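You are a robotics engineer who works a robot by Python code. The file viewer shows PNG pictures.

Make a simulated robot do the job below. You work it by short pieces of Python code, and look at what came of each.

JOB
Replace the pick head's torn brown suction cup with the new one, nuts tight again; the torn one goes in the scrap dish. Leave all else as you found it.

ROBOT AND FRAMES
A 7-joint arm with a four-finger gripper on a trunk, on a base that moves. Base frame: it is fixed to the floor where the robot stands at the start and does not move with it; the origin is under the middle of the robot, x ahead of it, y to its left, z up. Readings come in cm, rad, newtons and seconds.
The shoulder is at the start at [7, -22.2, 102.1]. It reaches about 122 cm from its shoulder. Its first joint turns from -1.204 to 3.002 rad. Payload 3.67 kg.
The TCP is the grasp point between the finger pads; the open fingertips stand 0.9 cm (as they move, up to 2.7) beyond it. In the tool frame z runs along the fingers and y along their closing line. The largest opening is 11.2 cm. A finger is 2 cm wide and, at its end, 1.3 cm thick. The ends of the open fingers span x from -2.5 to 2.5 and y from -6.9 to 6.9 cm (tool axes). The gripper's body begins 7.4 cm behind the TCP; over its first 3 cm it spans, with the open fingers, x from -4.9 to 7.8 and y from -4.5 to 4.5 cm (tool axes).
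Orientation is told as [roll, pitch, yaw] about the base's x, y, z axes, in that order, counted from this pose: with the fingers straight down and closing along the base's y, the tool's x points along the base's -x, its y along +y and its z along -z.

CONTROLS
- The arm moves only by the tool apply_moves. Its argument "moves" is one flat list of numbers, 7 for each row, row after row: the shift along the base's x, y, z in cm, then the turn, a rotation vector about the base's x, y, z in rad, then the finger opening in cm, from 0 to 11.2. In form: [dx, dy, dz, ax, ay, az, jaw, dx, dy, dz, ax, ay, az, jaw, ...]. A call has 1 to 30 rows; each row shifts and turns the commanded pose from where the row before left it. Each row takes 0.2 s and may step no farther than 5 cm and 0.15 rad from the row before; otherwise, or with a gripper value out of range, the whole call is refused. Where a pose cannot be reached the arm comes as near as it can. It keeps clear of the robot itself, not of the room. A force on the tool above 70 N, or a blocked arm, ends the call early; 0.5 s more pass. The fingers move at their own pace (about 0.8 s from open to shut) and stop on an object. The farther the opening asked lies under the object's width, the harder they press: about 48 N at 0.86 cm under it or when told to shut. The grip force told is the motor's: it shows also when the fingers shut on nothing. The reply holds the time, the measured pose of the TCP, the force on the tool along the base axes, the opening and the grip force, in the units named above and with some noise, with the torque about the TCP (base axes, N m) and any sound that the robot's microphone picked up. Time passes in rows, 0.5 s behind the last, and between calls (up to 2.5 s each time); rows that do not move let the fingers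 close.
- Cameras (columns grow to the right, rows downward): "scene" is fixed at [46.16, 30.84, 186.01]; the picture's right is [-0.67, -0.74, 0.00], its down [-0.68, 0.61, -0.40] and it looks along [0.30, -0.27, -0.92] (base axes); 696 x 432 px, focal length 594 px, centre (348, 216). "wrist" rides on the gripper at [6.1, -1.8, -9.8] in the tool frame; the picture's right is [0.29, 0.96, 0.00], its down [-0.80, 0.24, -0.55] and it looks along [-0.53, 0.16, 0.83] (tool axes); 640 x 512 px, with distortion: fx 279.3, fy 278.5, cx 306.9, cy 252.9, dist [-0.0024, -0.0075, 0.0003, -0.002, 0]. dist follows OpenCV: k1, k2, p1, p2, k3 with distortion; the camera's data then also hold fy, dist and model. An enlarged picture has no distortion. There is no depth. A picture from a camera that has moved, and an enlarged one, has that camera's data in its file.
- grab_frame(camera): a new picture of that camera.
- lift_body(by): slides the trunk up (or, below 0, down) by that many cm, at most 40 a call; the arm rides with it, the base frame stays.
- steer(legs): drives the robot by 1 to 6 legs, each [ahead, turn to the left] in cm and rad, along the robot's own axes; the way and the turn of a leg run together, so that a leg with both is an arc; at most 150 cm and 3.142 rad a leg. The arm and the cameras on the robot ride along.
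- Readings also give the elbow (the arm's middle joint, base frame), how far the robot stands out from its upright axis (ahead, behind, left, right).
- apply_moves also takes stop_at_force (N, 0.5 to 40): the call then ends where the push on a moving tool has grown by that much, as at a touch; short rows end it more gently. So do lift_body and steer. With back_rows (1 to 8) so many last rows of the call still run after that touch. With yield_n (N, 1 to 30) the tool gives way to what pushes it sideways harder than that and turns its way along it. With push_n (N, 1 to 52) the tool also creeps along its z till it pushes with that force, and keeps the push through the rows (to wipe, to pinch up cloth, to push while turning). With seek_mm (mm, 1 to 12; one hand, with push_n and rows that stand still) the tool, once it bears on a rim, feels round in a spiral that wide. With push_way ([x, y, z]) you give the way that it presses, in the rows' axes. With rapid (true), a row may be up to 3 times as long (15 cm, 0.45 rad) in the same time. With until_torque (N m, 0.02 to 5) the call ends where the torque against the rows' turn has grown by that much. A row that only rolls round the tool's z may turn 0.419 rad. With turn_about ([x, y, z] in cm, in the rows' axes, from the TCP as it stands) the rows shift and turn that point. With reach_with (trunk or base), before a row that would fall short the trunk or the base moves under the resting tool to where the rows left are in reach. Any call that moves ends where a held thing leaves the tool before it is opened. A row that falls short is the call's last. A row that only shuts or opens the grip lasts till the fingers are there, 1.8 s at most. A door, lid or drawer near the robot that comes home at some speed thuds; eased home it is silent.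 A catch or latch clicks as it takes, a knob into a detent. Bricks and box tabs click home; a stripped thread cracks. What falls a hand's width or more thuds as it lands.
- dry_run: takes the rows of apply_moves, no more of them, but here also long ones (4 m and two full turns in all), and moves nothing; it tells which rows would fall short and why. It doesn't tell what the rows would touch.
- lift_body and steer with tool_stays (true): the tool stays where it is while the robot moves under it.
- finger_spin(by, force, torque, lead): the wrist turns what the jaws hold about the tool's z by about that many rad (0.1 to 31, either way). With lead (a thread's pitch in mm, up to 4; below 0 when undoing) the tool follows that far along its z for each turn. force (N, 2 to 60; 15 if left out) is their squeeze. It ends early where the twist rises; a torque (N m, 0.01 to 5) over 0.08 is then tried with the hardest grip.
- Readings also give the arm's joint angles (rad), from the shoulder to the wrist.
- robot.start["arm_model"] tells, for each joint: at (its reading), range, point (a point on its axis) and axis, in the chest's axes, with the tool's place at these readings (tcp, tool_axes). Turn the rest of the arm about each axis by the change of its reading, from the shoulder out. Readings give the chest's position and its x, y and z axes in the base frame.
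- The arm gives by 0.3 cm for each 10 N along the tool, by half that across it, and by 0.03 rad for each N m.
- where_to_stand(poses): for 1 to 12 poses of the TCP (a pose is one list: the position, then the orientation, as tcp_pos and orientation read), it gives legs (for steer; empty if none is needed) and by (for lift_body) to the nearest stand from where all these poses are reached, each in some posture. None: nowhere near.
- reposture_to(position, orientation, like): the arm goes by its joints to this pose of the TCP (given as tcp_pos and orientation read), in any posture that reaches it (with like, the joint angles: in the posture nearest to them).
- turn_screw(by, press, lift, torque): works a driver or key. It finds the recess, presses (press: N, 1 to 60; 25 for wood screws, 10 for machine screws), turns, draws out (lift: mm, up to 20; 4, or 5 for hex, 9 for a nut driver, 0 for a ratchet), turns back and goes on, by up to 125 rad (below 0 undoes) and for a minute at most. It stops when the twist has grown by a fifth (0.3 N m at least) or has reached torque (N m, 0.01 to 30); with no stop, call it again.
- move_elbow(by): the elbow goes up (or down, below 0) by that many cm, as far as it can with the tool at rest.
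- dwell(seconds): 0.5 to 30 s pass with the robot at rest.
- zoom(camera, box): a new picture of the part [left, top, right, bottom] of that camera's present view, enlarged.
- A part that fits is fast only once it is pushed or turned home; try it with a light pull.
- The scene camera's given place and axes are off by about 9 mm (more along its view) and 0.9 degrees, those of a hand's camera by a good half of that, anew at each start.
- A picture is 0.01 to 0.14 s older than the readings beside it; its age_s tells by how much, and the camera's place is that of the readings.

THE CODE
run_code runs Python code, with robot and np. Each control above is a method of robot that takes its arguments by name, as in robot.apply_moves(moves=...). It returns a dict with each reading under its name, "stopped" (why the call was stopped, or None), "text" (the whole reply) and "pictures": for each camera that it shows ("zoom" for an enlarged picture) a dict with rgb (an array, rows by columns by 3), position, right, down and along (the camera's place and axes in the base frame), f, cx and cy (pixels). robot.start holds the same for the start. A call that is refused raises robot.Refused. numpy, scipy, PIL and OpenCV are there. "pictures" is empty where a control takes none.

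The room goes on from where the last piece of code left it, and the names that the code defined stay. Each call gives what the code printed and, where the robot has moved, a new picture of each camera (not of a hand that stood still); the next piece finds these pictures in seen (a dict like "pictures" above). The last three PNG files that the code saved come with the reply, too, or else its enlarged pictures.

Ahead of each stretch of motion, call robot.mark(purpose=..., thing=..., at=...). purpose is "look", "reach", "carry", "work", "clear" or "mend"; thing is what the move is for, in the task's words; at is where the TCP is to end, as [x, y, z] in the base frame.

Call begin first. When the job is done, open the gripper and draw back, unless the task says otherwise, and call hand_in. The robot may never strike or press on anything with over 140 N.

Request:
begin()

```text
The code runs in /workdir/runs/start0.
time_s: 0.0
tcp_pos: [44.68, 29.95, 111.49]
orientation: [-0.001, 0.0, -0.002]
wrist_force: [-0.4, 0.1, -0.6]
torque: [-0.01, -0.02, 0.0]
grip_width: 11.19
grasp_force: 0.1
joint angles: [2.133, -0.016, 1.696, 1.698, 2.143, 1.599, -1.381]
elbow: [50.95, -17.59, 130.23]
trunk travel left (down, up): [-46.9, 37.1]
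robot x, y, heading: [-0.2, -0.12, 0.002]
stands out: [59.5, 28.0, 37.8, 30.0]
chest position: [0.05, 0.01, 102.18]
chest axes: [[1.0, 0.0, -0.0002], [0.0, 1.0, 0.0001], [0.0002, -0.0001, 1.0]]
at 0 s; pictures: scene, wrist
```

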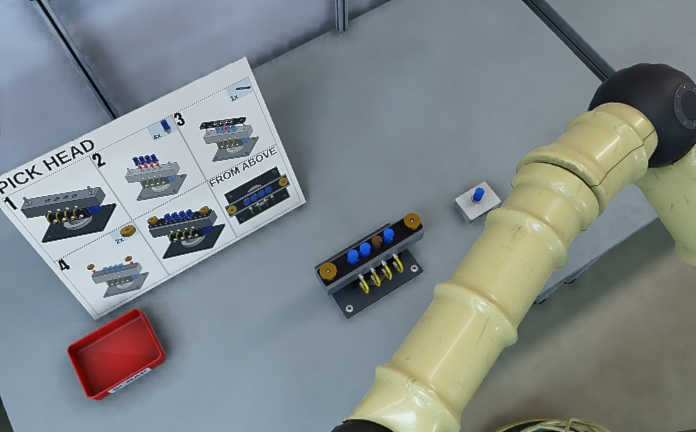

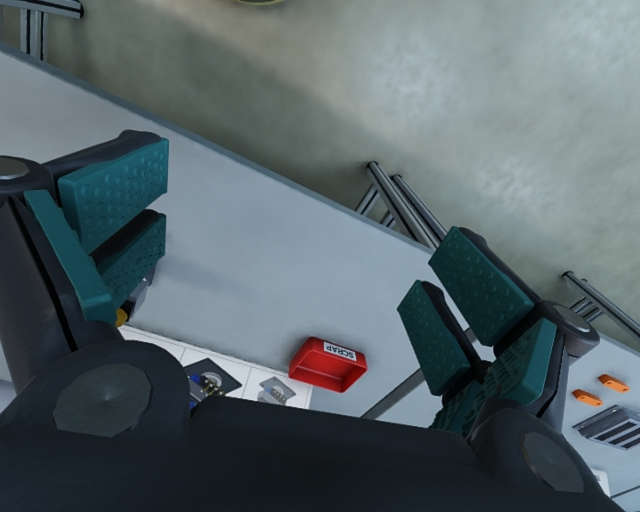

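```python
from PIL import Image
def sv(p,n): Image.fromarray(np.asarray(p['rgb']).astype('uint8')).save(n)
for i,b in enumerate([[0,50,320,330],[300,195,440,325],[440,170,520,235]]):
    r=robot.zoom(camera='scene',box=b); z=r['pictures']['zoom']; sv(z,f'z{i}.png'); print({k:v for k,v in z.items() if k!='rgb'}, z['rgb'].shape)
print(robot.start.keys()); print(robot.start['arm_model'])
for c,p in robot.start['pictures'].items(): print(c,{k:v for k,v in p.items() if k!='rgb'})
```

```text
{'position': array([ 46.16,  30.84, 186.01]), 'right': array([-0.672 , -0.7405,  0.    ]), 'down': array([-0.6777,  0.615 , -0.4032]), 'along': array([ 0.2986, -0.271 , -0.9151]), 'f': 915.6, 'cx': 536.9, 'cy': 256.1, 'age_s': 0.053} (432, 696, 3)
{'position': array([ 46.16,  30.84, 186.01]), 'right': array([-0.672 , -0.7405,  0.    ]), 'down': array([-0.6777,  0.615 , -0.4032]), 'along': array([ 0.2986, -0.271 , -0.9151]), 'f': 1972.1, 'cx': 274.9, 'cy': 69.8, 'age_s': 0.053} (432, 696, 3)
{'position': array([ 46.16,  30.84, 186.01]), 'right': array([-0.672 , -0.7405,  0.    ]), 'down': array([-0.6777,  0.615 , -0.4032]), 'along': array([ 0.2986, -0.271 , -0.9151]), 'f': 3944.2, 'cx': -529.3, 'cy': 305.7, 'age_s': 0.053} (432, 696, 3)
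dict_keys(['stopped', 'text', 'time_s', 'tcp_pos', 'orientation', 'wrist_force', 'torque', 'grip_width', 'grasp_force', 'joint angles', 'elbow', 'trunk travel left (down, up)', 'robot x, y, heading', 'stands out', 'chest position', 'chest axes', 'pictures', 'arm_model'])
{'at': [2.13349, -0.01553, 1.69629, 1.6989, 2.14257, 1.59942, -1.38143], 'range': [[-1.15192, 2.96706], [-0.40143, 2.56563], [-2.56563, 2.56563], [0.03491, 2.51327], [-2.86234, 2.86234], [-2.00713, 2.00713], [-3.00197, 3.00197]], 'point': [[6.98, -13.61, 0.01], [6.98, -22.14, 0.01], [20.18, -21.9, 8.33], [50.67, -17.71, 28.11], [50.82, -2.11, 30.53], [44.71, 29.94, 31.47], [44.71, 29.94, 25.97]], 'axis': [[0.0, -1.0, 0.0001], [0.5335, -0.0001, -0.8458], [0.8457, 0.0155, 0.5335], [-0.5277, -0.1252, 0.8402], [-0.1872, 0.9819, 0.0287], [-0.9823, -0.1873, -0.0009], [0.0008, 0.0003, -1.0]], 'slides': [False, False, False, False, False, False, False], 'tcp': [44.73, 29.95, 9.32], 'tool_axes': [[-1.0, 0.001, -0.0008], [0.001, 1.0, 0.0003], [0.0008, 0.0003, -1.0]]}
scene {'position': array([ 46.16,  30.84, 186.01]), 'right': array([-0.672 , -0.7405,  0.    ]), 'down': array([-0.6777,  0.615 , -0.4032]), 'along': array([ 0.2986, -0.271 , -0.9151]), 'f': 593.5, 'cx': 348.0, 'cy': 216.0, 'age_s': 0.053}
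wrist {'position': array([ 38.77,  28.26, 121.15]), 'right': array([-0.2865,  0.9581,  0.001 ]), 'down': array([0.7968, 0.2377, 0.5556]), 'along': array([ 0.5321,  0.1599, -0.8315]), 'f': 279.3, 'cx': 306.9, 'cy': 252.9, 'fy': 278.5, 'dist': array([-0.0024, -0.0075,  0.0003, -0.002 ,  0.    ]), 'model': 'radial', 'age_s': 0.033}
at 0 s; pictures: z0.png, z1.png, z2.png
```

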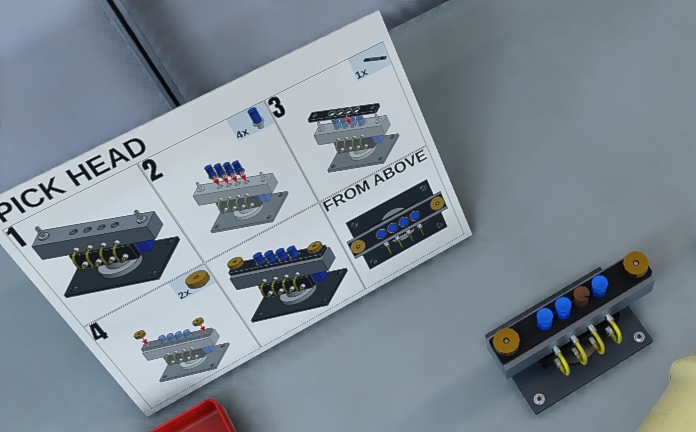

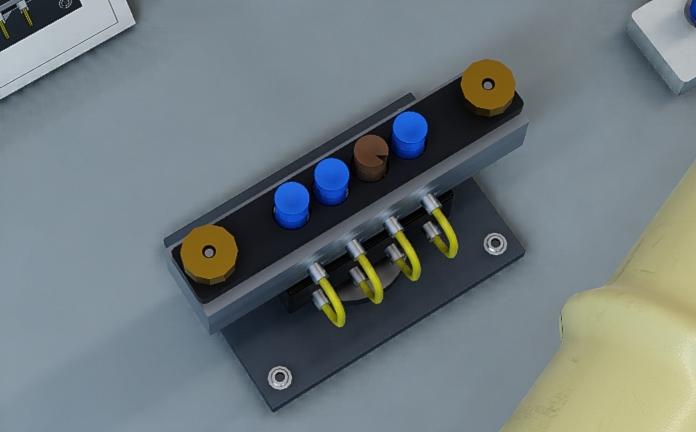

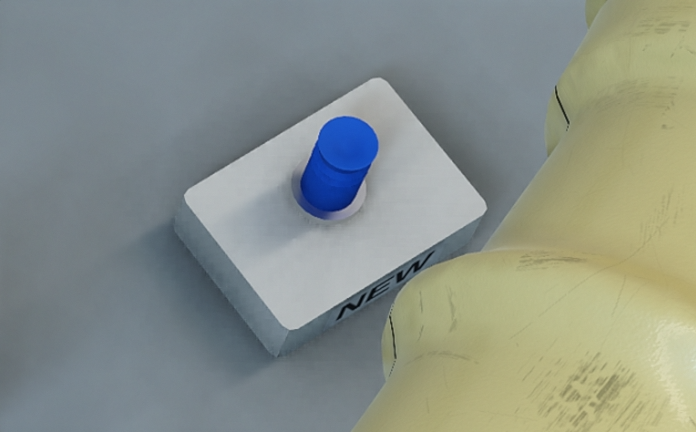

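```python
for i,b in enumerate([[100,110,200,210],[180,75,280,175],[55,215,155,310]]):
    r=robot.zoom(camera='scene',box=b); z=r['pictures']['zoom']; sv(z,f'z{i}.png')
```

```text
at 0 s; pictures: z0.png, z1.png, z2.png
```

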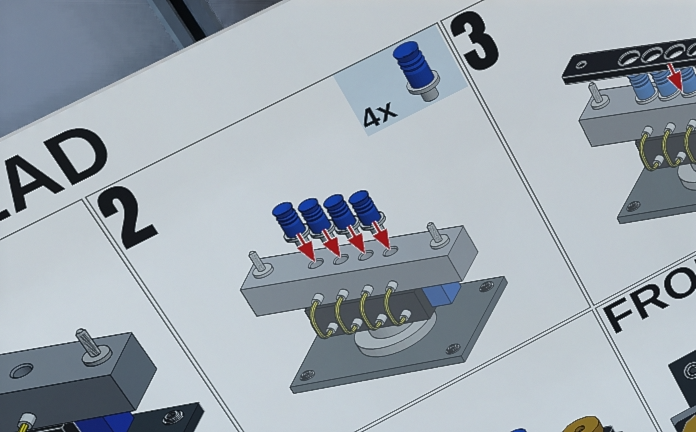

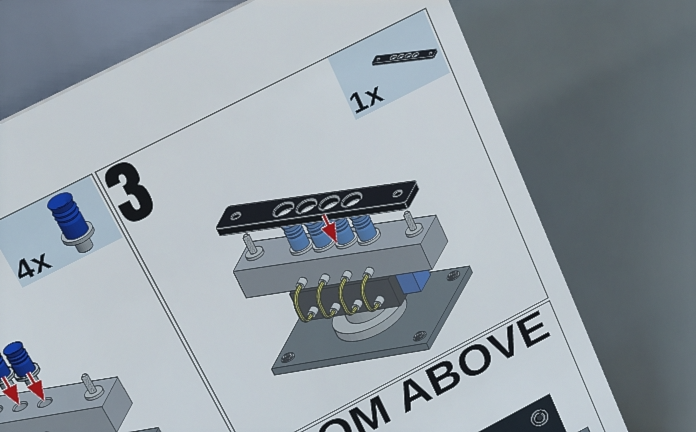

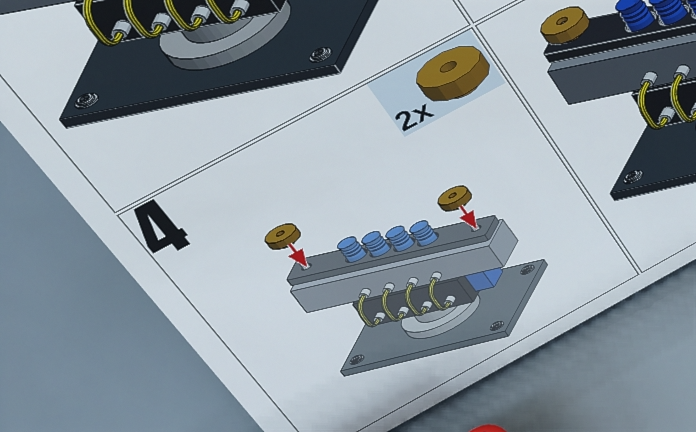

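```python
for i,b in enumerate([[10,170,125,250],[135,195,235,270],[205,150,305,235]]):
    r=robot.zoom(camera='scene',box=b); z=r['pictures']['zoom']; sv(z,f'y{i}.png')
```

```text
at 0 s; pictures: y0.png, y1.png, y2.png
```

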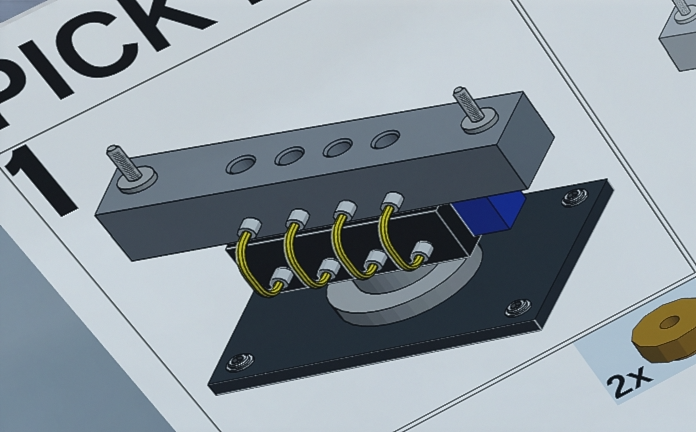

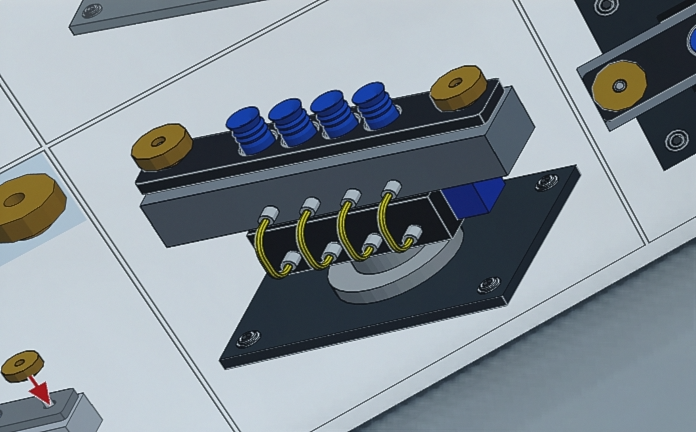

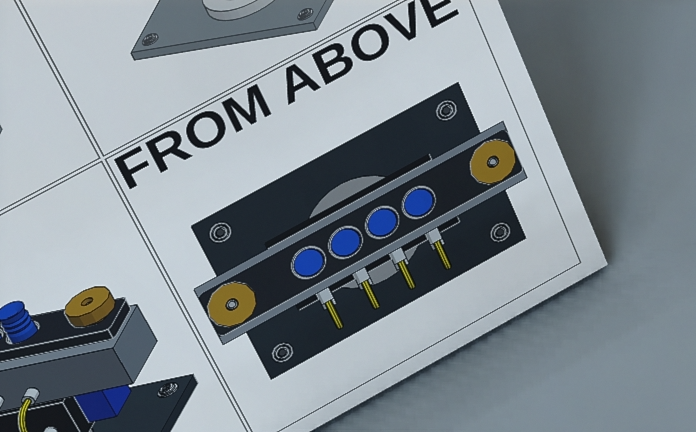

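```python
import cv2
from scipy.spatial.transform import Rotation as Rot
def ray(p,u,v):
    if 'dist' in p and p.get('dist') is not None:
        K=np.array([[p['f'],0,p['cx']],[0,p.get('fy',p['f']),p['cy']],[0,0,1]])
        x,y=cv2.undistortPoints(np.array([[[u,v]]],float),K,np.array(p['dist'],float))[0,0]
    else:
        x=(u-p['cx'])/p['f']; y=(v-p['cy'])/p.get('fy',p['f'])
    d=np.array(p['along'])+x*np.array(p['right'])+y*np.array(p['down'])
    return np.array(p['position'],float), d/np.linalg.norm(d)
def onz(p,u,v,z):
    o,d=ray(p,u,v); return o+d*(z-o[2])/d[2]
def tri(*obs):
    A=np.zeros((3,3));b=np.zeros(3);rs=[ray(*o) for o in obs]
    for o,d in rs:
        M=np.eye(3)-np.outer(d,d);A+=M;b+=M@o
    X=np.linalg.solve(A,b)
    return X,[float(np.linalg.norm(np.cross(X-o,d))) for o,d in rs]
def proj(p,X):
    q=np.array(X,float)-p['position']
    x,y,z=q@p['right'],q@p['down'],q@p['along']
    if p.get('dist') is not None:
        K=np.array([[p['f'],0,p['cx']],[0,p.get('fy',p['f']),p['cy']],[0,0,1]])
        return cv2.projectPoints(np.array([[x,y,z]],float),np.zeros(3),np.zeros(3),K,np.array(p['dist'],float))[0][0,0]
    return np.array([p['cx']+p['f']*x/z,p['cy']+p.get('fy',p['f'])*y/z])
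def Z(cam,box,name=None):
    z=robot.zoom(camera=cam,box=[int(round(b)) for b in box])['pictures']['zoom']
    if name: sv(z,name)
    return z
zs_d=Z('scene',[55,295,180,410],'a.png')
zw_d=Z('wrist',[280,320,380,400],'b.png')
zw_n=Z('wrist',[90,260,190,340],'c.png')
print({k:v for k,v in zw_d.items() if k!='rgb'})
```

```text
{'position': array([ 38.77,  28.26, 121.15]), 'right': array([-0.2865,  0.9581,  0.001 ]), 'down': array([0.7968, 0.2377, 0.5556]), 'along': array([ 0.5321,  0.1599, -0.8315]), 'f': 1773.2, 'cx': 171.7, 'cy': -427.0, 'age_s': 0.033}
at 0 s; pictures: a.png, b.png, c.png
```

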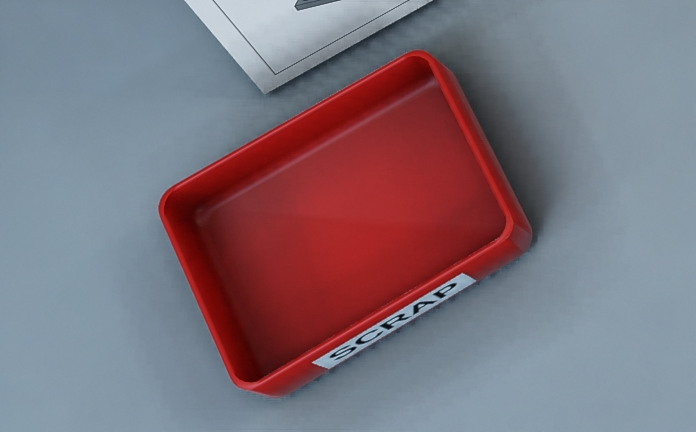

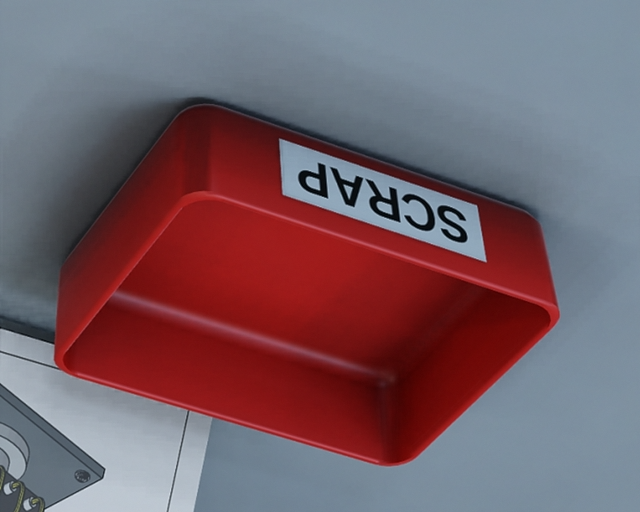

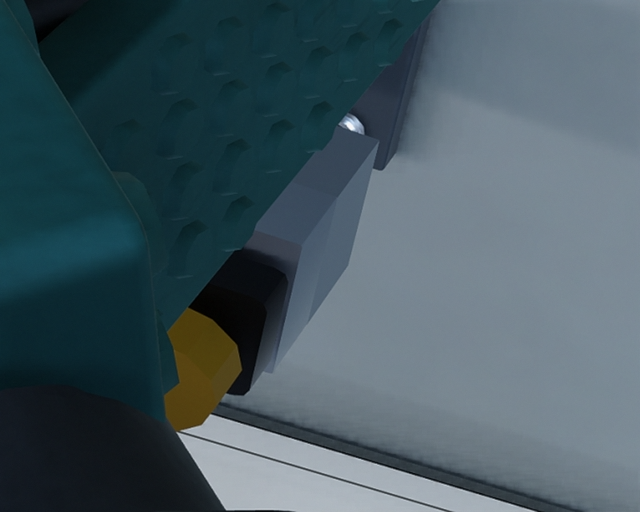

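```python
np.set_printoptions(precision=3,suppress=True)
# label corners
for a,b in [((312,361),(487,262)),((462,273),(282,194)),((329,369),(478,206)),((477,281),(279,139)),((243,388),(557,313)),((512,228),(195,192)),((420,51),(57,366)),((161,205),(398,464))]:
    print(tri((zs_d,*a),(zw_d,*b)))
S0=robot.start['pictures']['scene'];W0=robot.start['pictures']['wrist']
zs_h=Z('scene',[305,240,365,300],'a.png')
zs_h2=Z('scene',[375,200,435,260],'b.png')
```

```text
(array([81.16 , 50.8  , 88.194]), [0.10193439457421621, 0.10193439457421527])
(array([80.016, 43.957, 88.05 ]), [0.03992852188802711, 0.03992852188804163])
(array([81.09 , 50.81 , 86.254]), [0.07460228385392631, 0.07460228385391432])
(array([79.938, 43.93 , 86.153]), [0.05052813959359989, 0.05052813959361103])
(array([81.939, 53.348, 88.916]), [0.04572384153287567, 0.04572384153287696])
(array([79.948, 41.223, 88.618]), [0.07660476480095947, 0.07660476480094212])
(array([89.14 , 39.629, 88.763]), [0.026687608245462784, 0.026687608245479878])
(array([90.883, 51.709, 89.011]), [0.0802608468773226, 0.08026084687729754])
at 0 s; pictures: a.png, b.png
```

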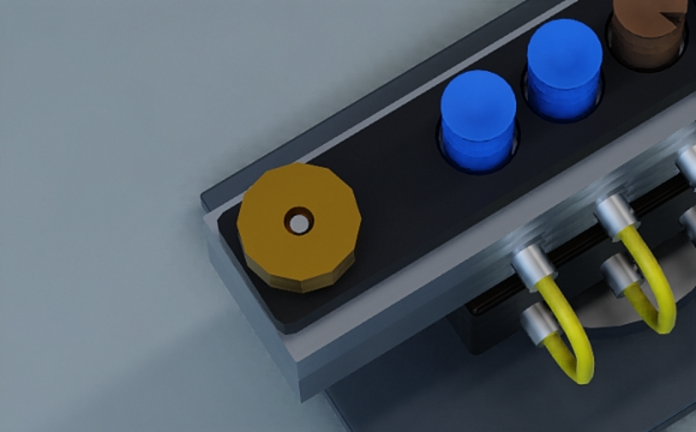

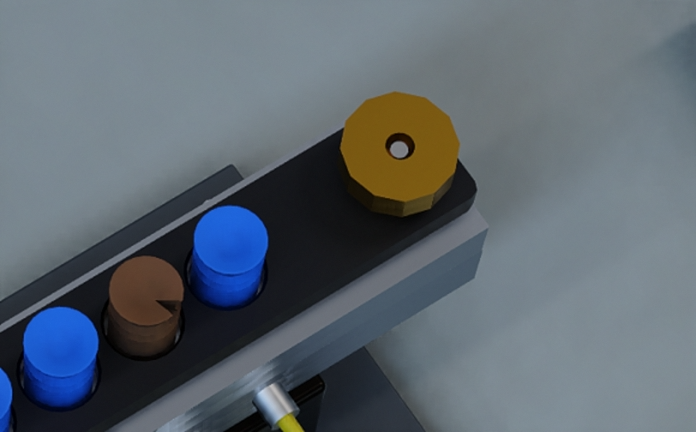

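```python
for a,b in [((297,363),(301,243)),((301,402),(378,139)),((204,216),(274,373))]:
    print(tri((zs_h,*a),(zw_n,*b)))
for z in (95,96,97,98):
    a=onz(zs_h,299,221,z);b=onz(zs_h2,400,146,z)
    print(z,a,b,np.linalg.norm(a-b),np.arctan2(*(a-b)[[0,1]]),np.linalg.norm(onz(zs_h,237,224,z)-onz(zs_h,362,218,z)))
    print([onz(zs_h,478,104,z+1),onz(zs_h,565,53,z+1),onz(zs_h2,146,289,z+1),onz(zs_h2,231,240,z+1)])
zs_new=Z('scene',[440,170,520,235])
print(onz(zs_new,348,143,91),onz(zs_new,277,357,85.3),onz(zs_new,176,232,85.3))
for u,v in [(0,400),(535,302),(660,212),(97,320),(305,203),(348,319),(423,269),(522,0),(390,0),(260,65),(470,385)]:
    print((u,v),onz(S0,u,v,85.3))
```

```text
(array([68.431, 14.771, 94.831]), [0.13632968866857836, 0.13632968866859077])
(array([68.491, 14.747, 91.531]), [0.12436752321657575, 0.12436752321658304])
(array([72.382, 14.1  , 94.907]), [0.10360783165578635, 0.10360783165578963])
95 [70.872 12.719 95.   ] [68.069 -3.532 95.   ] 16.49025734613462 0.17081318754476207 2.797452768854036
[array([69.97 ,  8.131, 96.   ]), array([69.554,  5.859, 96.   ]), array([69.183,  3.581, 96.   ]), array([68.754,  1.329, 96.   ])]
96 [70.601 12.918 96.   ] [67.828 -3.154 96.   ] 16.309065638123034 0.17081318754476232 2.766714907422832
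[array([69.705,  8.383, 97.   ]), array([69.294,  6.137, 97.   ]), array([68.927,  3.884, 97.   ]), array([68.503,  1.657, 97.   ])]
97 [70.329 13.117 97.   ] [67.588 -2.776 97.   ] 16.12787393011144 0.1708131875447617 2.735977045991634
[array([69.441,  8.635, 98.   ]), array([69.035,  6.414, 98.   ]), array([68.671,  4.187, 98.   ]), array([68.252,  1.985, 98.   ])]
98 [70.057 13.316 98.   ] [67.347 -2.399 98.   ] 15.94668222209986 0.17081318754476188 2.705239184560425
[array([69.176,  8.888, 99.   ]), array([68.775,  6.692, 99.   ]), array([68.415,  4.489, 99.   ]), array([68.001,  2.313, 99.   ])]
[ 64.886 -17.917  91.   ] [ 62.838 -14.504  85.3  ] [ 67.365 -15.201  85.3  ]
(0, 400) [92.881 65.103 85.3  ]
(535, 302) [ 44.987 -12.112  85.3  ]
(660, 212) [ 40.63 -42.5   85.3 ]
(97, 320) [93.569 46.158 85.3  ]
(305, 203) [86.402  5.19  85.3  ]
(348, 319) [64.663 14.046 85.3  ]
(423, 269) [62.378 -1.949 85.3  ]
(522, 0) [ 91.803 -62.473  85.3  ]
(390, 0) [111.393 -40.886  85.3  ]
(260, 65) [116.893  -8.535  85.3  ]
(470, 385) [42.981  6.58  85.3  ]
at 0 s; pictures: 016_zoom.png
```

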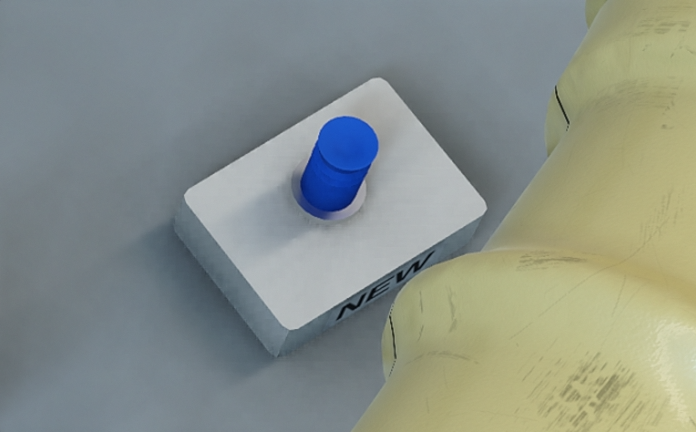

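```python
fL=Z('wrist',[0,110,230,340],'a.png');fR=Z('wrist',[380,210,610,440],'b.png')
def Rtool(ori): return Rot.from_euler('xyz',ori).as_matrix()@np.diag([-1,1,-1.])
R0=Rtool(robot.start['orientation']);P0=np.array(robot.start['tcp_pos'])
print(R0.T@(W0['position']-P0),R0.T@W0['right'],R0.T@W0['down'],R0.T@W0['along'])
for x in (-2.5,-.5,.5,2.5):
    for y in (-5.6,5.6):
        X=P0+R0@np.array([x,y,.9]); print(x,y,proj(W0,X),proj(fL if y<0 else fR,X))
```

```text
[ 5.907 -1.711 -9.658] [ 0.288  0.958 -0.002] [-0.796  0.239 -0.556] [-0.532  0.162  0.831]
-2.5 -5.6 [170.103 250.652] [445.564 313.931]
-2.5 5.6 [394.857 302.452] [ 92.706 202.095]
-0.5 -5.6 [171.499 212.031] [448.572 229.302]
-0.5 5.6 [413.835 273.259] [133.818 138.883]
0.5 -5.6 [172.303 189.942] [450.294 180.863]
0.5 5.6 [424.481 256.859] [156.929 103.349]
2.5 -5.6 [174.197 138.78 ] [454.289  68.469]
2.5 5.6 [448.573 219.666] [209.414  22.649]
at 0 s; pictures: a.png, b.png
```

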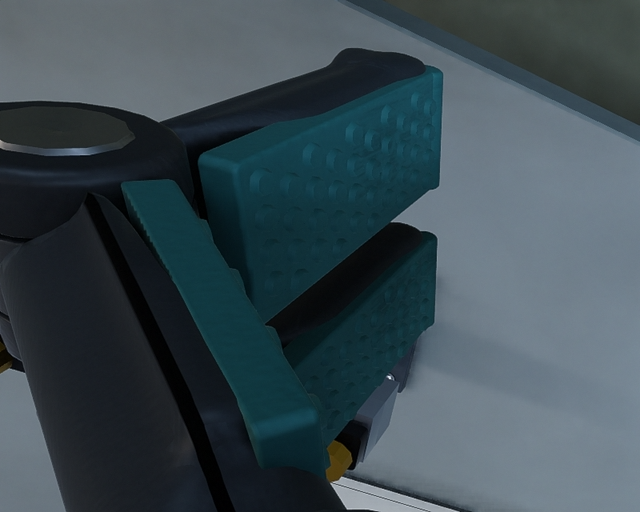

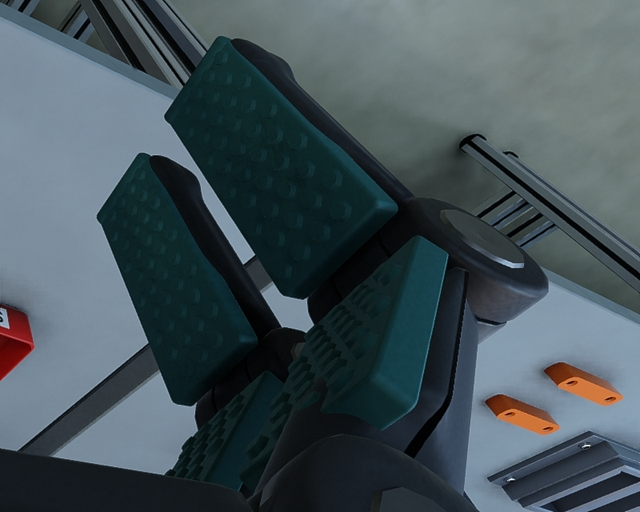

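```python
LOG=[]; st=dict(robot.start)
def upd(r,quiet=False):
    global st
    st=r; LOG.append(r)
    if not quiet: print('t',r['time_s'],'pos',r['tcp_pos'],'ori',r['orientation'],'F',r['wrist_force'],'T',r['torque'],'w',r['grip_width'],'gf',r['grasp_force'],'stop',r['stopped'],'q',r['joint angles'])
    return r
def RT(yaw,tilt=0.):  # tilt about tool y
    return Rtool([0,0,yaw])@Rot.from_rotvec([0,tilt,0]).as_matrix()
def rows_to(P,R,jaw,P1=None,R1=None,j1=None,step=3.5,astep=0.13,n=None):
    P1=np.array(st['tcp_pos']) if P1 is None else np.array(P1,float)
    R1=Rtool(st['orientation']) if R1 is None else R1
    d=np.array(P,float)-P1; w=np.zeros(3) if R is None else Rot.from_matrix(R@R1.T).as_rotvec()
    if n is None: n=int(max(1,np.ceil(np.linalg.norm(d)/step),np.ceil(np.linalg.norm(w)/astep)))
    out=[]
    for i in range(n):
        j=jaw if j1 is None else j1+(jaw-j1)*(i+1)/n
        out+= [*(d/n),*(w/n),j]
    return [float(x) for x in out]
YAW=-np.pi/2-0.171
m=rows_to([70.3,13.1,105],RT(YAW),4.6,j1=11.2)
print(len(m)//7); print(robot.dry_run(moves=m)['text'])
def ori_of(R): return list(Rot.from_matrix(R@np.diag([-1,1,-1.])).as_euler('xyz'))
print(RT(YAW,0.6))
poses=[[70.3,13.1,98.5,0,0,YAW],[67.6,-2.8,98.5,0,0,YAW],[56,20,88,0,0,YAW],[54,5,88,0,0,YAW],[85,46,92,*ori_of(RT(YAW,0.6))],[65,-18,92,*ori_of(RT(YAW,0.6))],[68.6,4,100,*ori_of(RT(YAW,0.6))]]
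print(robot.where_to_stand(poses=[[float(x) for x in p] for p in poses])['text'])
```

```text
14
every row is in reach
[[ 0.14   0.985  0.096]
 [ 0.813 -0.17   0.556]
 [ 0.565  0.    -0.825]]
legs: [[0.0, 1.107], [16.77, 0.0], [0.0, -1.107]]
by: 0.0
at 0 s; pictures: scene, wrist
```

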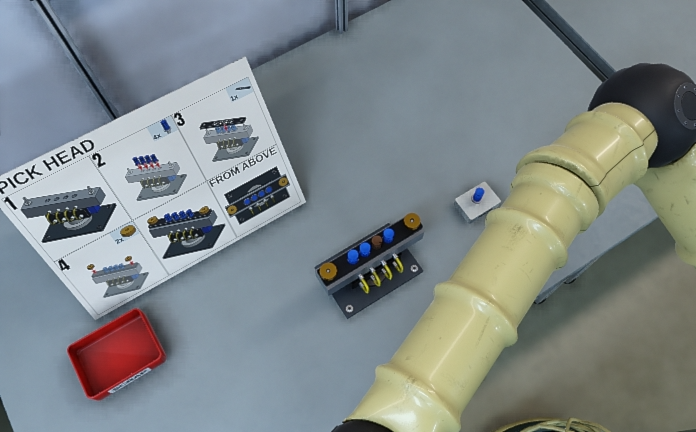

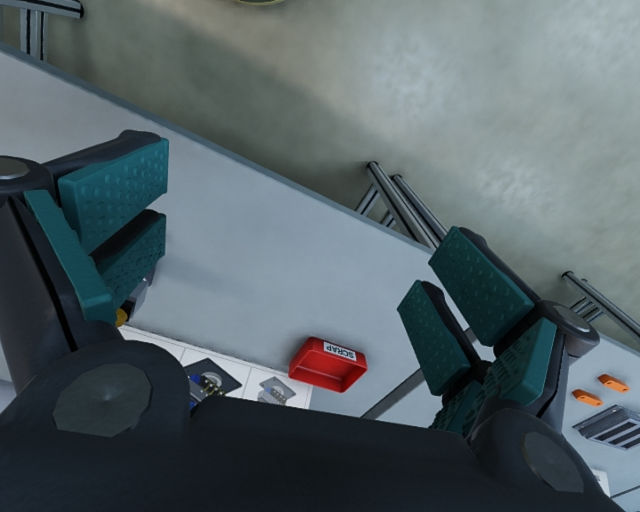

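```python
for p in poses:
    r=robot.where_to_stand(poses=[[float(x) for x in p]]); print(np.array(p),r['text'].replace('\n',' '))
for P,y,t in [([84,44,92],YAW,.6),([84,44,92],YAW-.6,.6),([84,44,92],YAW-.6,.8),([83,44,92],YAW-.6,1.0),([83,44,92],YAW,0)]:
    r=robot.where_to_stand(poses=[[float(x) for x in [*P,*ori_of(RT(y,t))]]]); print(P,y,t,r['text'].replace('\n',' '))
    print('   ',robot.dry_run(moves=rows_to(P,RT(y,t),4))['text'])
```

```text
[70.3   13.1   98.5    0.     0.    -1.742] legs: [] by: 0.0
[67.6   -2.8   98.5    0.     0.    -1.742] legs: [] by: 0.0
[56.    20.    88.     0.     0.    -1.742] legs: [] by: 0.0
[54.     5.    88.     0.     0.    -1.742] legs: [] by: 0.0
[85.    46.    92.     0.     0.6   -1.742] legs: [[0.0, 0.464], [16.77, 0.0], [0.0, -0.464]] by: 0.0
[ 65.    -18.     92.      0.      0.6    -1.742] legs: [] by: 0.0
[ 68.6     4.    100.      0.      0.6    -1.742] legs: [] by: 0.0
[84, 44, 92] -1.7417963267948966 0.6 legs: [[0.0, 0.464], [16.77, 0.0], [0.0, -0.464]] by: 0.0
    every row is in reach
[84, 44, 92] -2.3417963267948965 0.6 legs: [[0.0, 0.785], [10.61, 0.0], [0.0, -0.785]] by: 0.0
    every row is in reach
[84, 44, 92] -2.3417963267948965 0.8 legs: [[7.5, 0.0]] by: 0.0
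    every row is in reach
[83, 44, 92] -2.3417963267948965 1.0 legs: [[7.5, 0.0]] by: 0.0
    every row is in reach
[83, 44, 92] -1.7417963267948966 0 legs: [[0.0, 0.785], [21.21, 0.0], [0.0, -0.785]] by: 0.0
    would fall short: row 13, 14 (row 13: joint 2 at its end (1 is at the shoulder); short by 3.2 cm and 0.122 rad; no clear posture reaches the last pose from here; it does with the base 20.0 cm ahead and 0.0 to the left; it does with the tool turned by [0.524, -0.087, 0.0] rad about the base axes; with reach_with the robot looks for a place from which the rows are in reach)
at 0 s; pictures: scene, wrist
```

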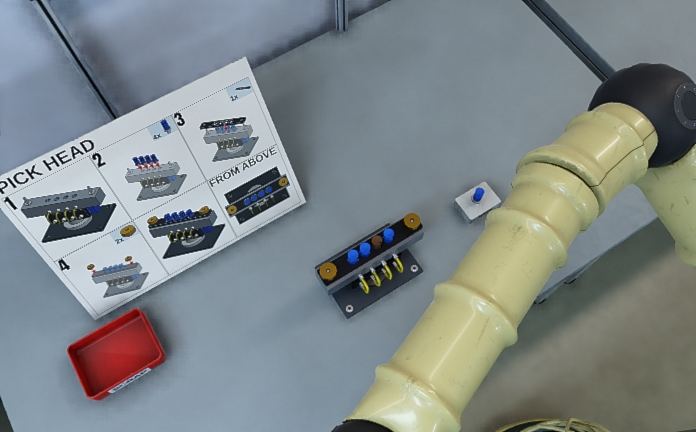

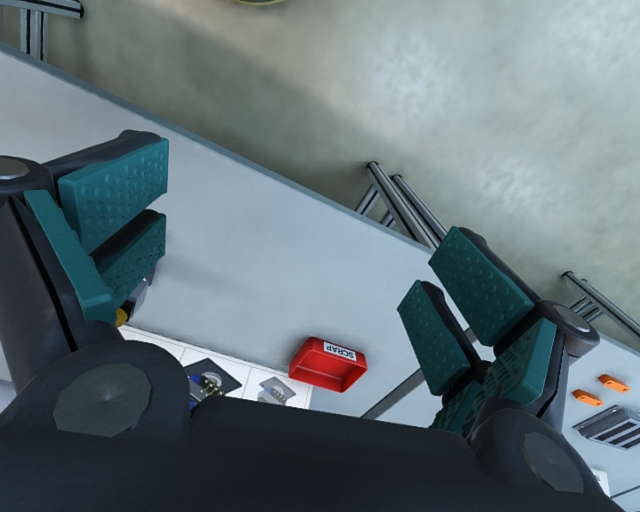

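```python
VIEWS={}
def snap(name,boxes=None):
    # full picture + tiles, with pose
    r=robot.grab_frame(camera='wrist'); p=r['pictures']['wrist']
    VIEWS[name]=dict(p=p,P=np.array(st['tcp_pos']),R=Rtool(st['orientation']),w=st['grip_width'],z=[])
    return p
robot.mark(purpose='reach',thing='left nut',at=[70.3,13.1,98.7])
m=rows_to([70.3,13.1,104],RT(YAW),7.0,j1=11.2)
r=upd(robot.apply_moves(moves=m[:70]))
print(r['text'])
p=snap('v1')
print(proj(p,[70.3,13.1,97]),proj(p,[67.6,-2.8,97]))
```

```text
t 3.2 pos [63.16, 17.83, 106.01] ori [0.001, -0.002, -1.244] F [0.3, -0.7, 0.8] T [0.04, 0.02, 0.01] w 8.16 gf 0.0 stop None q [2.168, 0.188, 1.377, 1.637, 2.152, 1.482, -0.534]
time_s: 3.2
tcp_pos: [63.16, 17.83, 106.01]
orientation: [0.001, -0.002, -1.244]
wrist_force: [0.3, -0.7, 0.8]
torque: [0.04, 0.02, 0.01]
grip_width: 8.16
grasp_force: 0.0
joint angles: [2.168, 0.188, 1.377, 1.637, 2.152, 1.482, -0.534]
elbow: [50.33, -28.42, 130.54]
joints allow a turn about the tool's z of: [4.014, -2.618]
trunk travel left (down, up): [-46.9, 37.1]
robot x, y, heading: [-0.2, -0.12, 0.002]
stands out: [69.8, 28.0, 30.0, 35.8]
chest position: [0.06, -0.0, 102.18]
chest axes: [[1.0, -0.0001, -0.0003], [0.0001, 1.0, 0.0002], [0.0003, -0.0002, 1.0]]
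[340.306 269.042] [226.507 353.601]
at 3 s; pictures: scene, wrist
```

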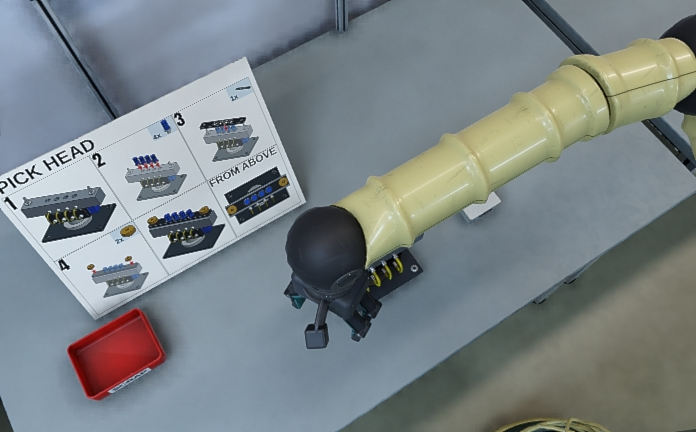

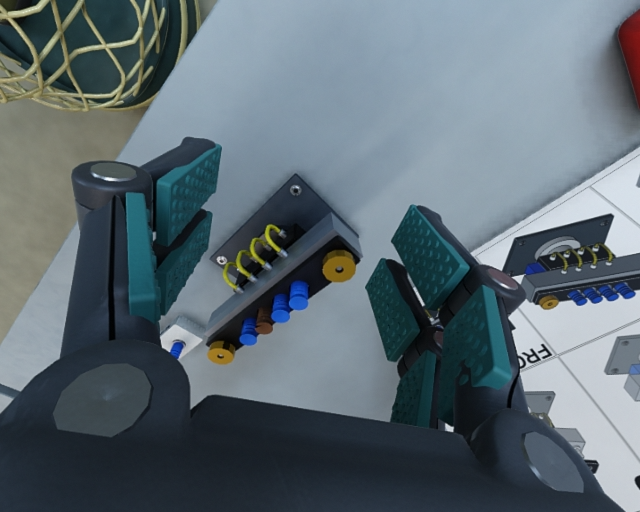

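```python
v1a=Z('wrist',[270,210,380,315],'a.png');v1b=Z('wrist',[160,280,290,375],'b.png');v1c=Z('wrist',[200,165,330,275],'c.png')
```

```text
at 3 s; pictures: a.png, b.png, c.png
```

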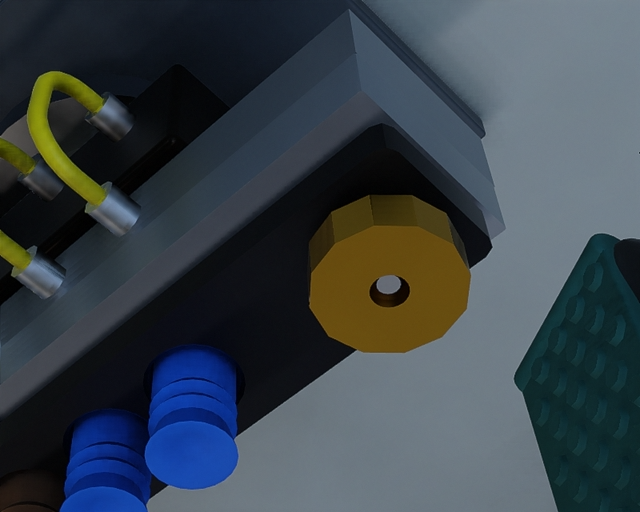

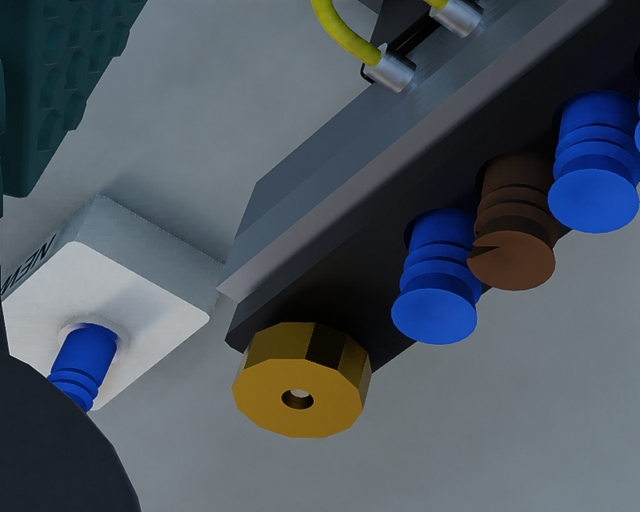

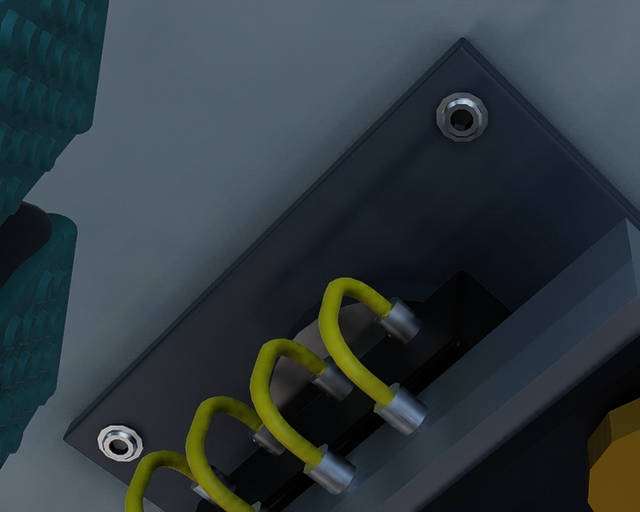

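```python
v1L=Z('wrist',[130,130,260,260],'a.png');v1R=Z('wrist',[350,195,470,305],'b.png');v1d=Z('wrist',[230,270,330,350],'c.png')
```

```text
at 3 s; pictures: a.png, b.png, c.png
```

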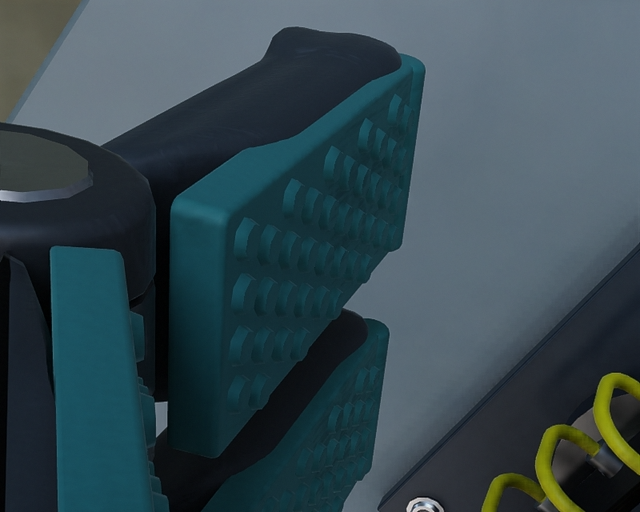

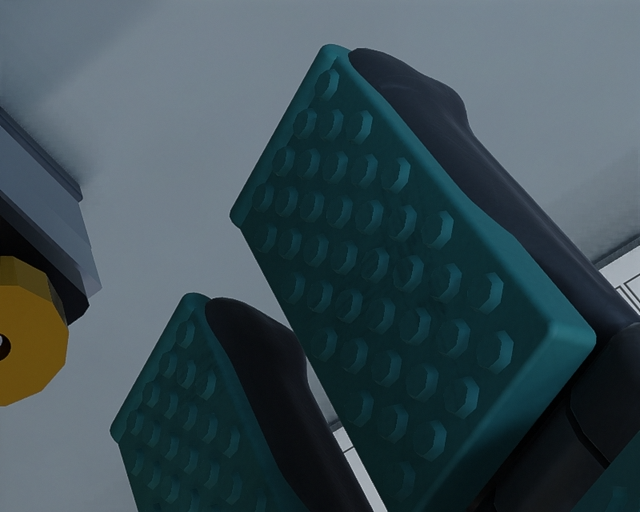

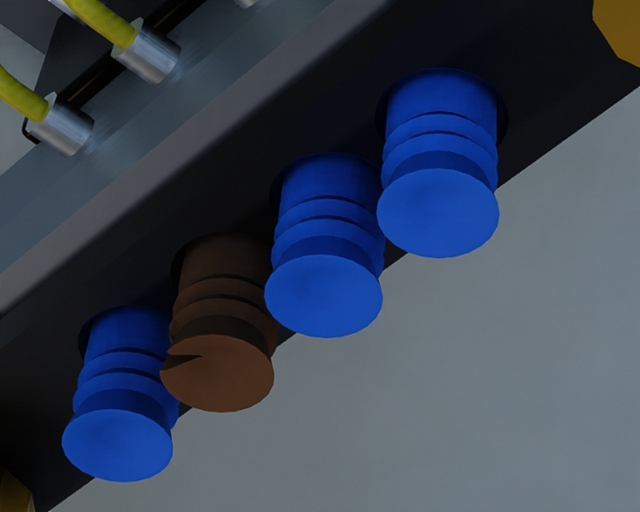

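```python
print('A',tri((zs_h,299,221),(v1a,390,291)))
print('B',tri((zs_h2,400,146),(v1b,297.5,399)))
print('studA',tri((zs_h,299,224),(v1a,388.5,284)))
for a,b in [((zs_h,478,105),(438,213)),((zs_h,565,53),(324,296)),((zs_h2,146,290),(217,373)),((zs_h2,231,240),(117,445))]:
    print(tri(a,(v1d,*b)))
print(tri((zs_h,297,363),(v1a,362,91)),tri((zs_h,204,216),(v1a,505,229)))
print(tri((zs_new,277,357),(v1b,101,194)),tri((zs_new,289,331),(v1b,76,241)))
```

```text
A (array([70.254, 13.112, 97.134]), [0.05030545230199724, 0.05030545230200397])
B (array([67.175, -2.479, 97.833]), [0.20847331429385094, 0.20847331429386828])
studA (array([70.25 , 13.115, 96.938]), [0.056634087114386285, 0.05663408711439185])
(array([69.313,  8.586, 97.949]), [0.1325730306027597, 0.13257303060276443])
(array([68.881,  6.382, 98.044]), [0.14759311370970962, 0.14759311370972536])
(array([68.446,  4.207, 98.146]), [0.1734029781056993, 0.17340297810569183])
(array([68.01 ,  2.027, 98.226]), [0.1852992431622084, 0.1852992431621933])
(array([68.611, 14.757, 94.153]), [0.04020400302893501, 0.04020400302892125]) (array([72.52 , 14.124, 94.532]), [0.006632423938215339, 0.006632423938212966])
(array([ 62.62 , -14.467,  85.291]), [0.2175709850718485, 0.21757098507183295]) (array([ 62.59 , -14.369,  87.302]), [0.2225016753923514, 0.22250167539234128])
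at 3 s; pictures: none, as the robot has not moved
```

```python
r=upd(robot.apply_moves(moves=rows_to([70.25,13.1,102.5],RT(YAW),4.6,j1=8.2)))
p=snap('v2')
v2a=Z('wrist',[225,135,385,275],'a.png');v2b=Z('wrist',[235,270,345,365],'b.png');v2c=Z('wrist',[210,330,310,410],'c.png')
```

```text
t 5.0 pos [70.15, 13.32, 102.61] ori [-0.003, 0.003, -1.736] F [-0.2, 0.1, -0.4] T [-0.03, -0.01, 0.01] w 4.56 gf 0.0 stop None q [2.159, 0.225, 1.25, 1.573, 2.154, 1.422, -0.197]
at 5 s; pictures: scene, wrist, a.png, b.png, c.png
```

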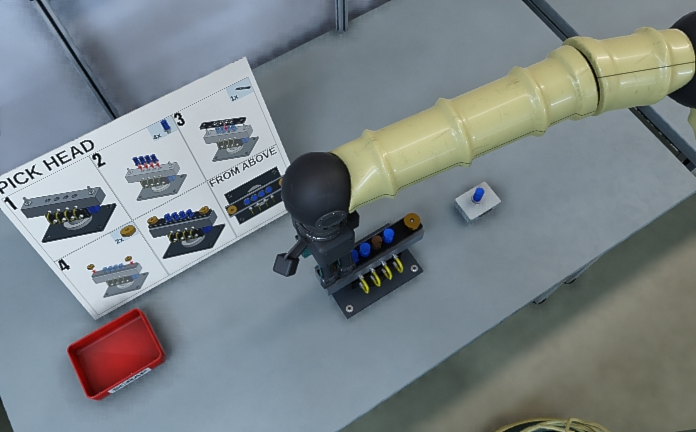

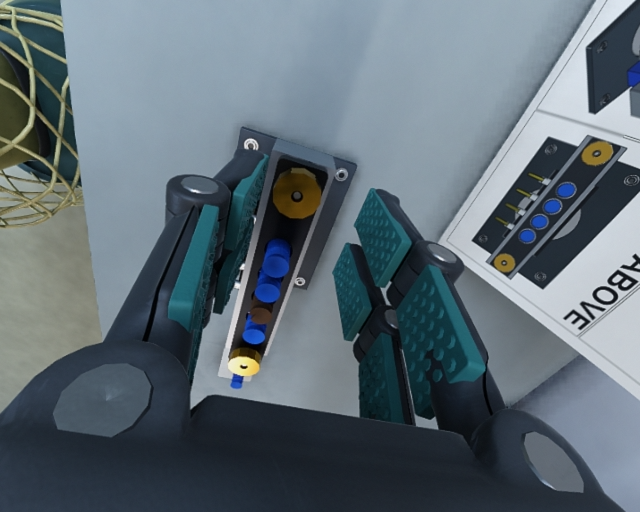

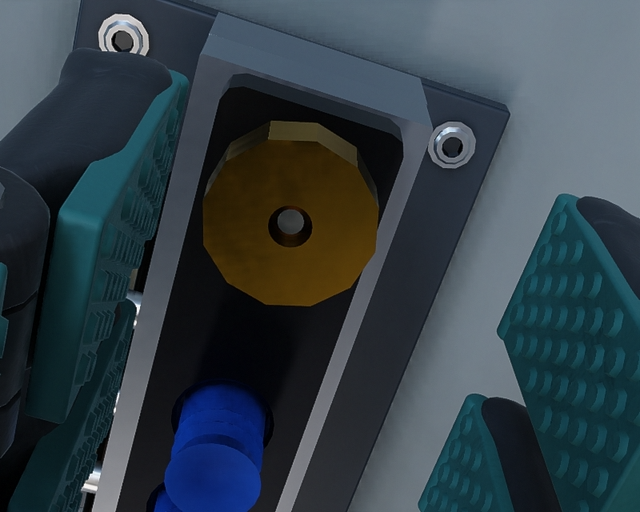

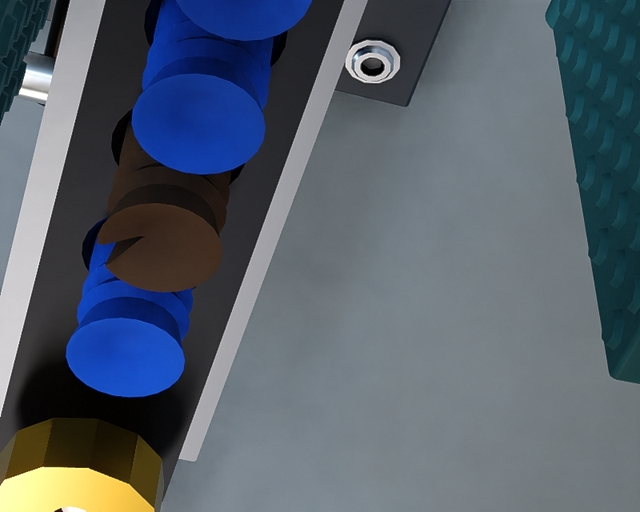

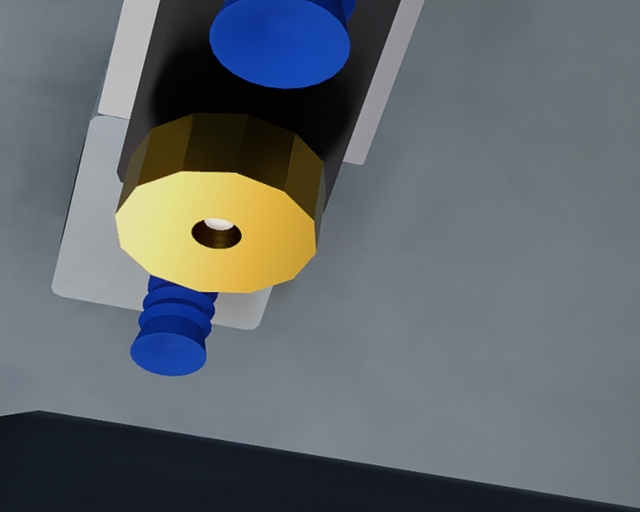

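```python
for n,p in [('v1',VIEWS['v1']['p']),('v1a',v1a),('v1b',v1b),('v1c',v1c),('v1L',v1L),('v1d',v1d),('v2',VIEWS['v2']['p']),('v2a',v2a),('v2c',v2c),('seen',seen['wrist'])]:
    print(n,p['position'],p['along'],p['right'])
r=robot.grab_frame(camera='wrist');print(r.keys(),r['text'])
print(LOG[-1]['pictures'].keys())
v2R=Z('wrist',[320,180,430,290],'a.png');v2L=Z('wrist',[215,120,305,240],'b.png');v2d=Z('wrist',[235,225,325,310],'c.png')
print(v2R['position'])
```

```text
v1 [ 59.74  23.09 115.86] [ 0.322 -0.453 -0.831] [ 0.814  0.58  -0.001]
v1a [ 59.74  23.09 115.86] [ 0.322 -0.453 -0.831] [ 0.814  0.58  -0.001]
v1b [ 59.74  23.09 115.86] [ 0.322 -0.453 -0.831] [ 0.814  0.58  -0.001]
v1c [ 59.74  23.09 115.86] [ 0.322 -0.453 -0.831] [ 0.814  0.58  -0.001]
v1L [ 59.74  23.09 115.86] [ 0.322 -0.453 -0.831] [ 0.814  0.58  -0.001]
v1d [ 59.74  23.09 115.86] [ 0.322 -0.453 -0.831] [ 0.814  0.58  -0.001]
v2 [ 69.66  19.63 112.29] [ 0.066 -0.547 -0.835] [ 0.992  0.124 -0.004]
v2a [ 69.66  19.63 112.29] [ 0.066 -0.547 -0.835] [ 0.992  0.124 -0.004]
v2c [ 69.66  19.63 112.29] [ 0.066 -0.547 -0.835] [ 0.992  0.124 -0.004]
seen [ 69.66  19.63 112.29] [ 0.066 -0.547 -0.835] [ 0.992  0.124 -0.004]
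dict_keys(['stopped', 'text', 'taken', 'pictures']) taken
dict_keys([])
[ 69.66  19.63 112.29]
at 5 s; pictures: a.png, b.png, c.png
```

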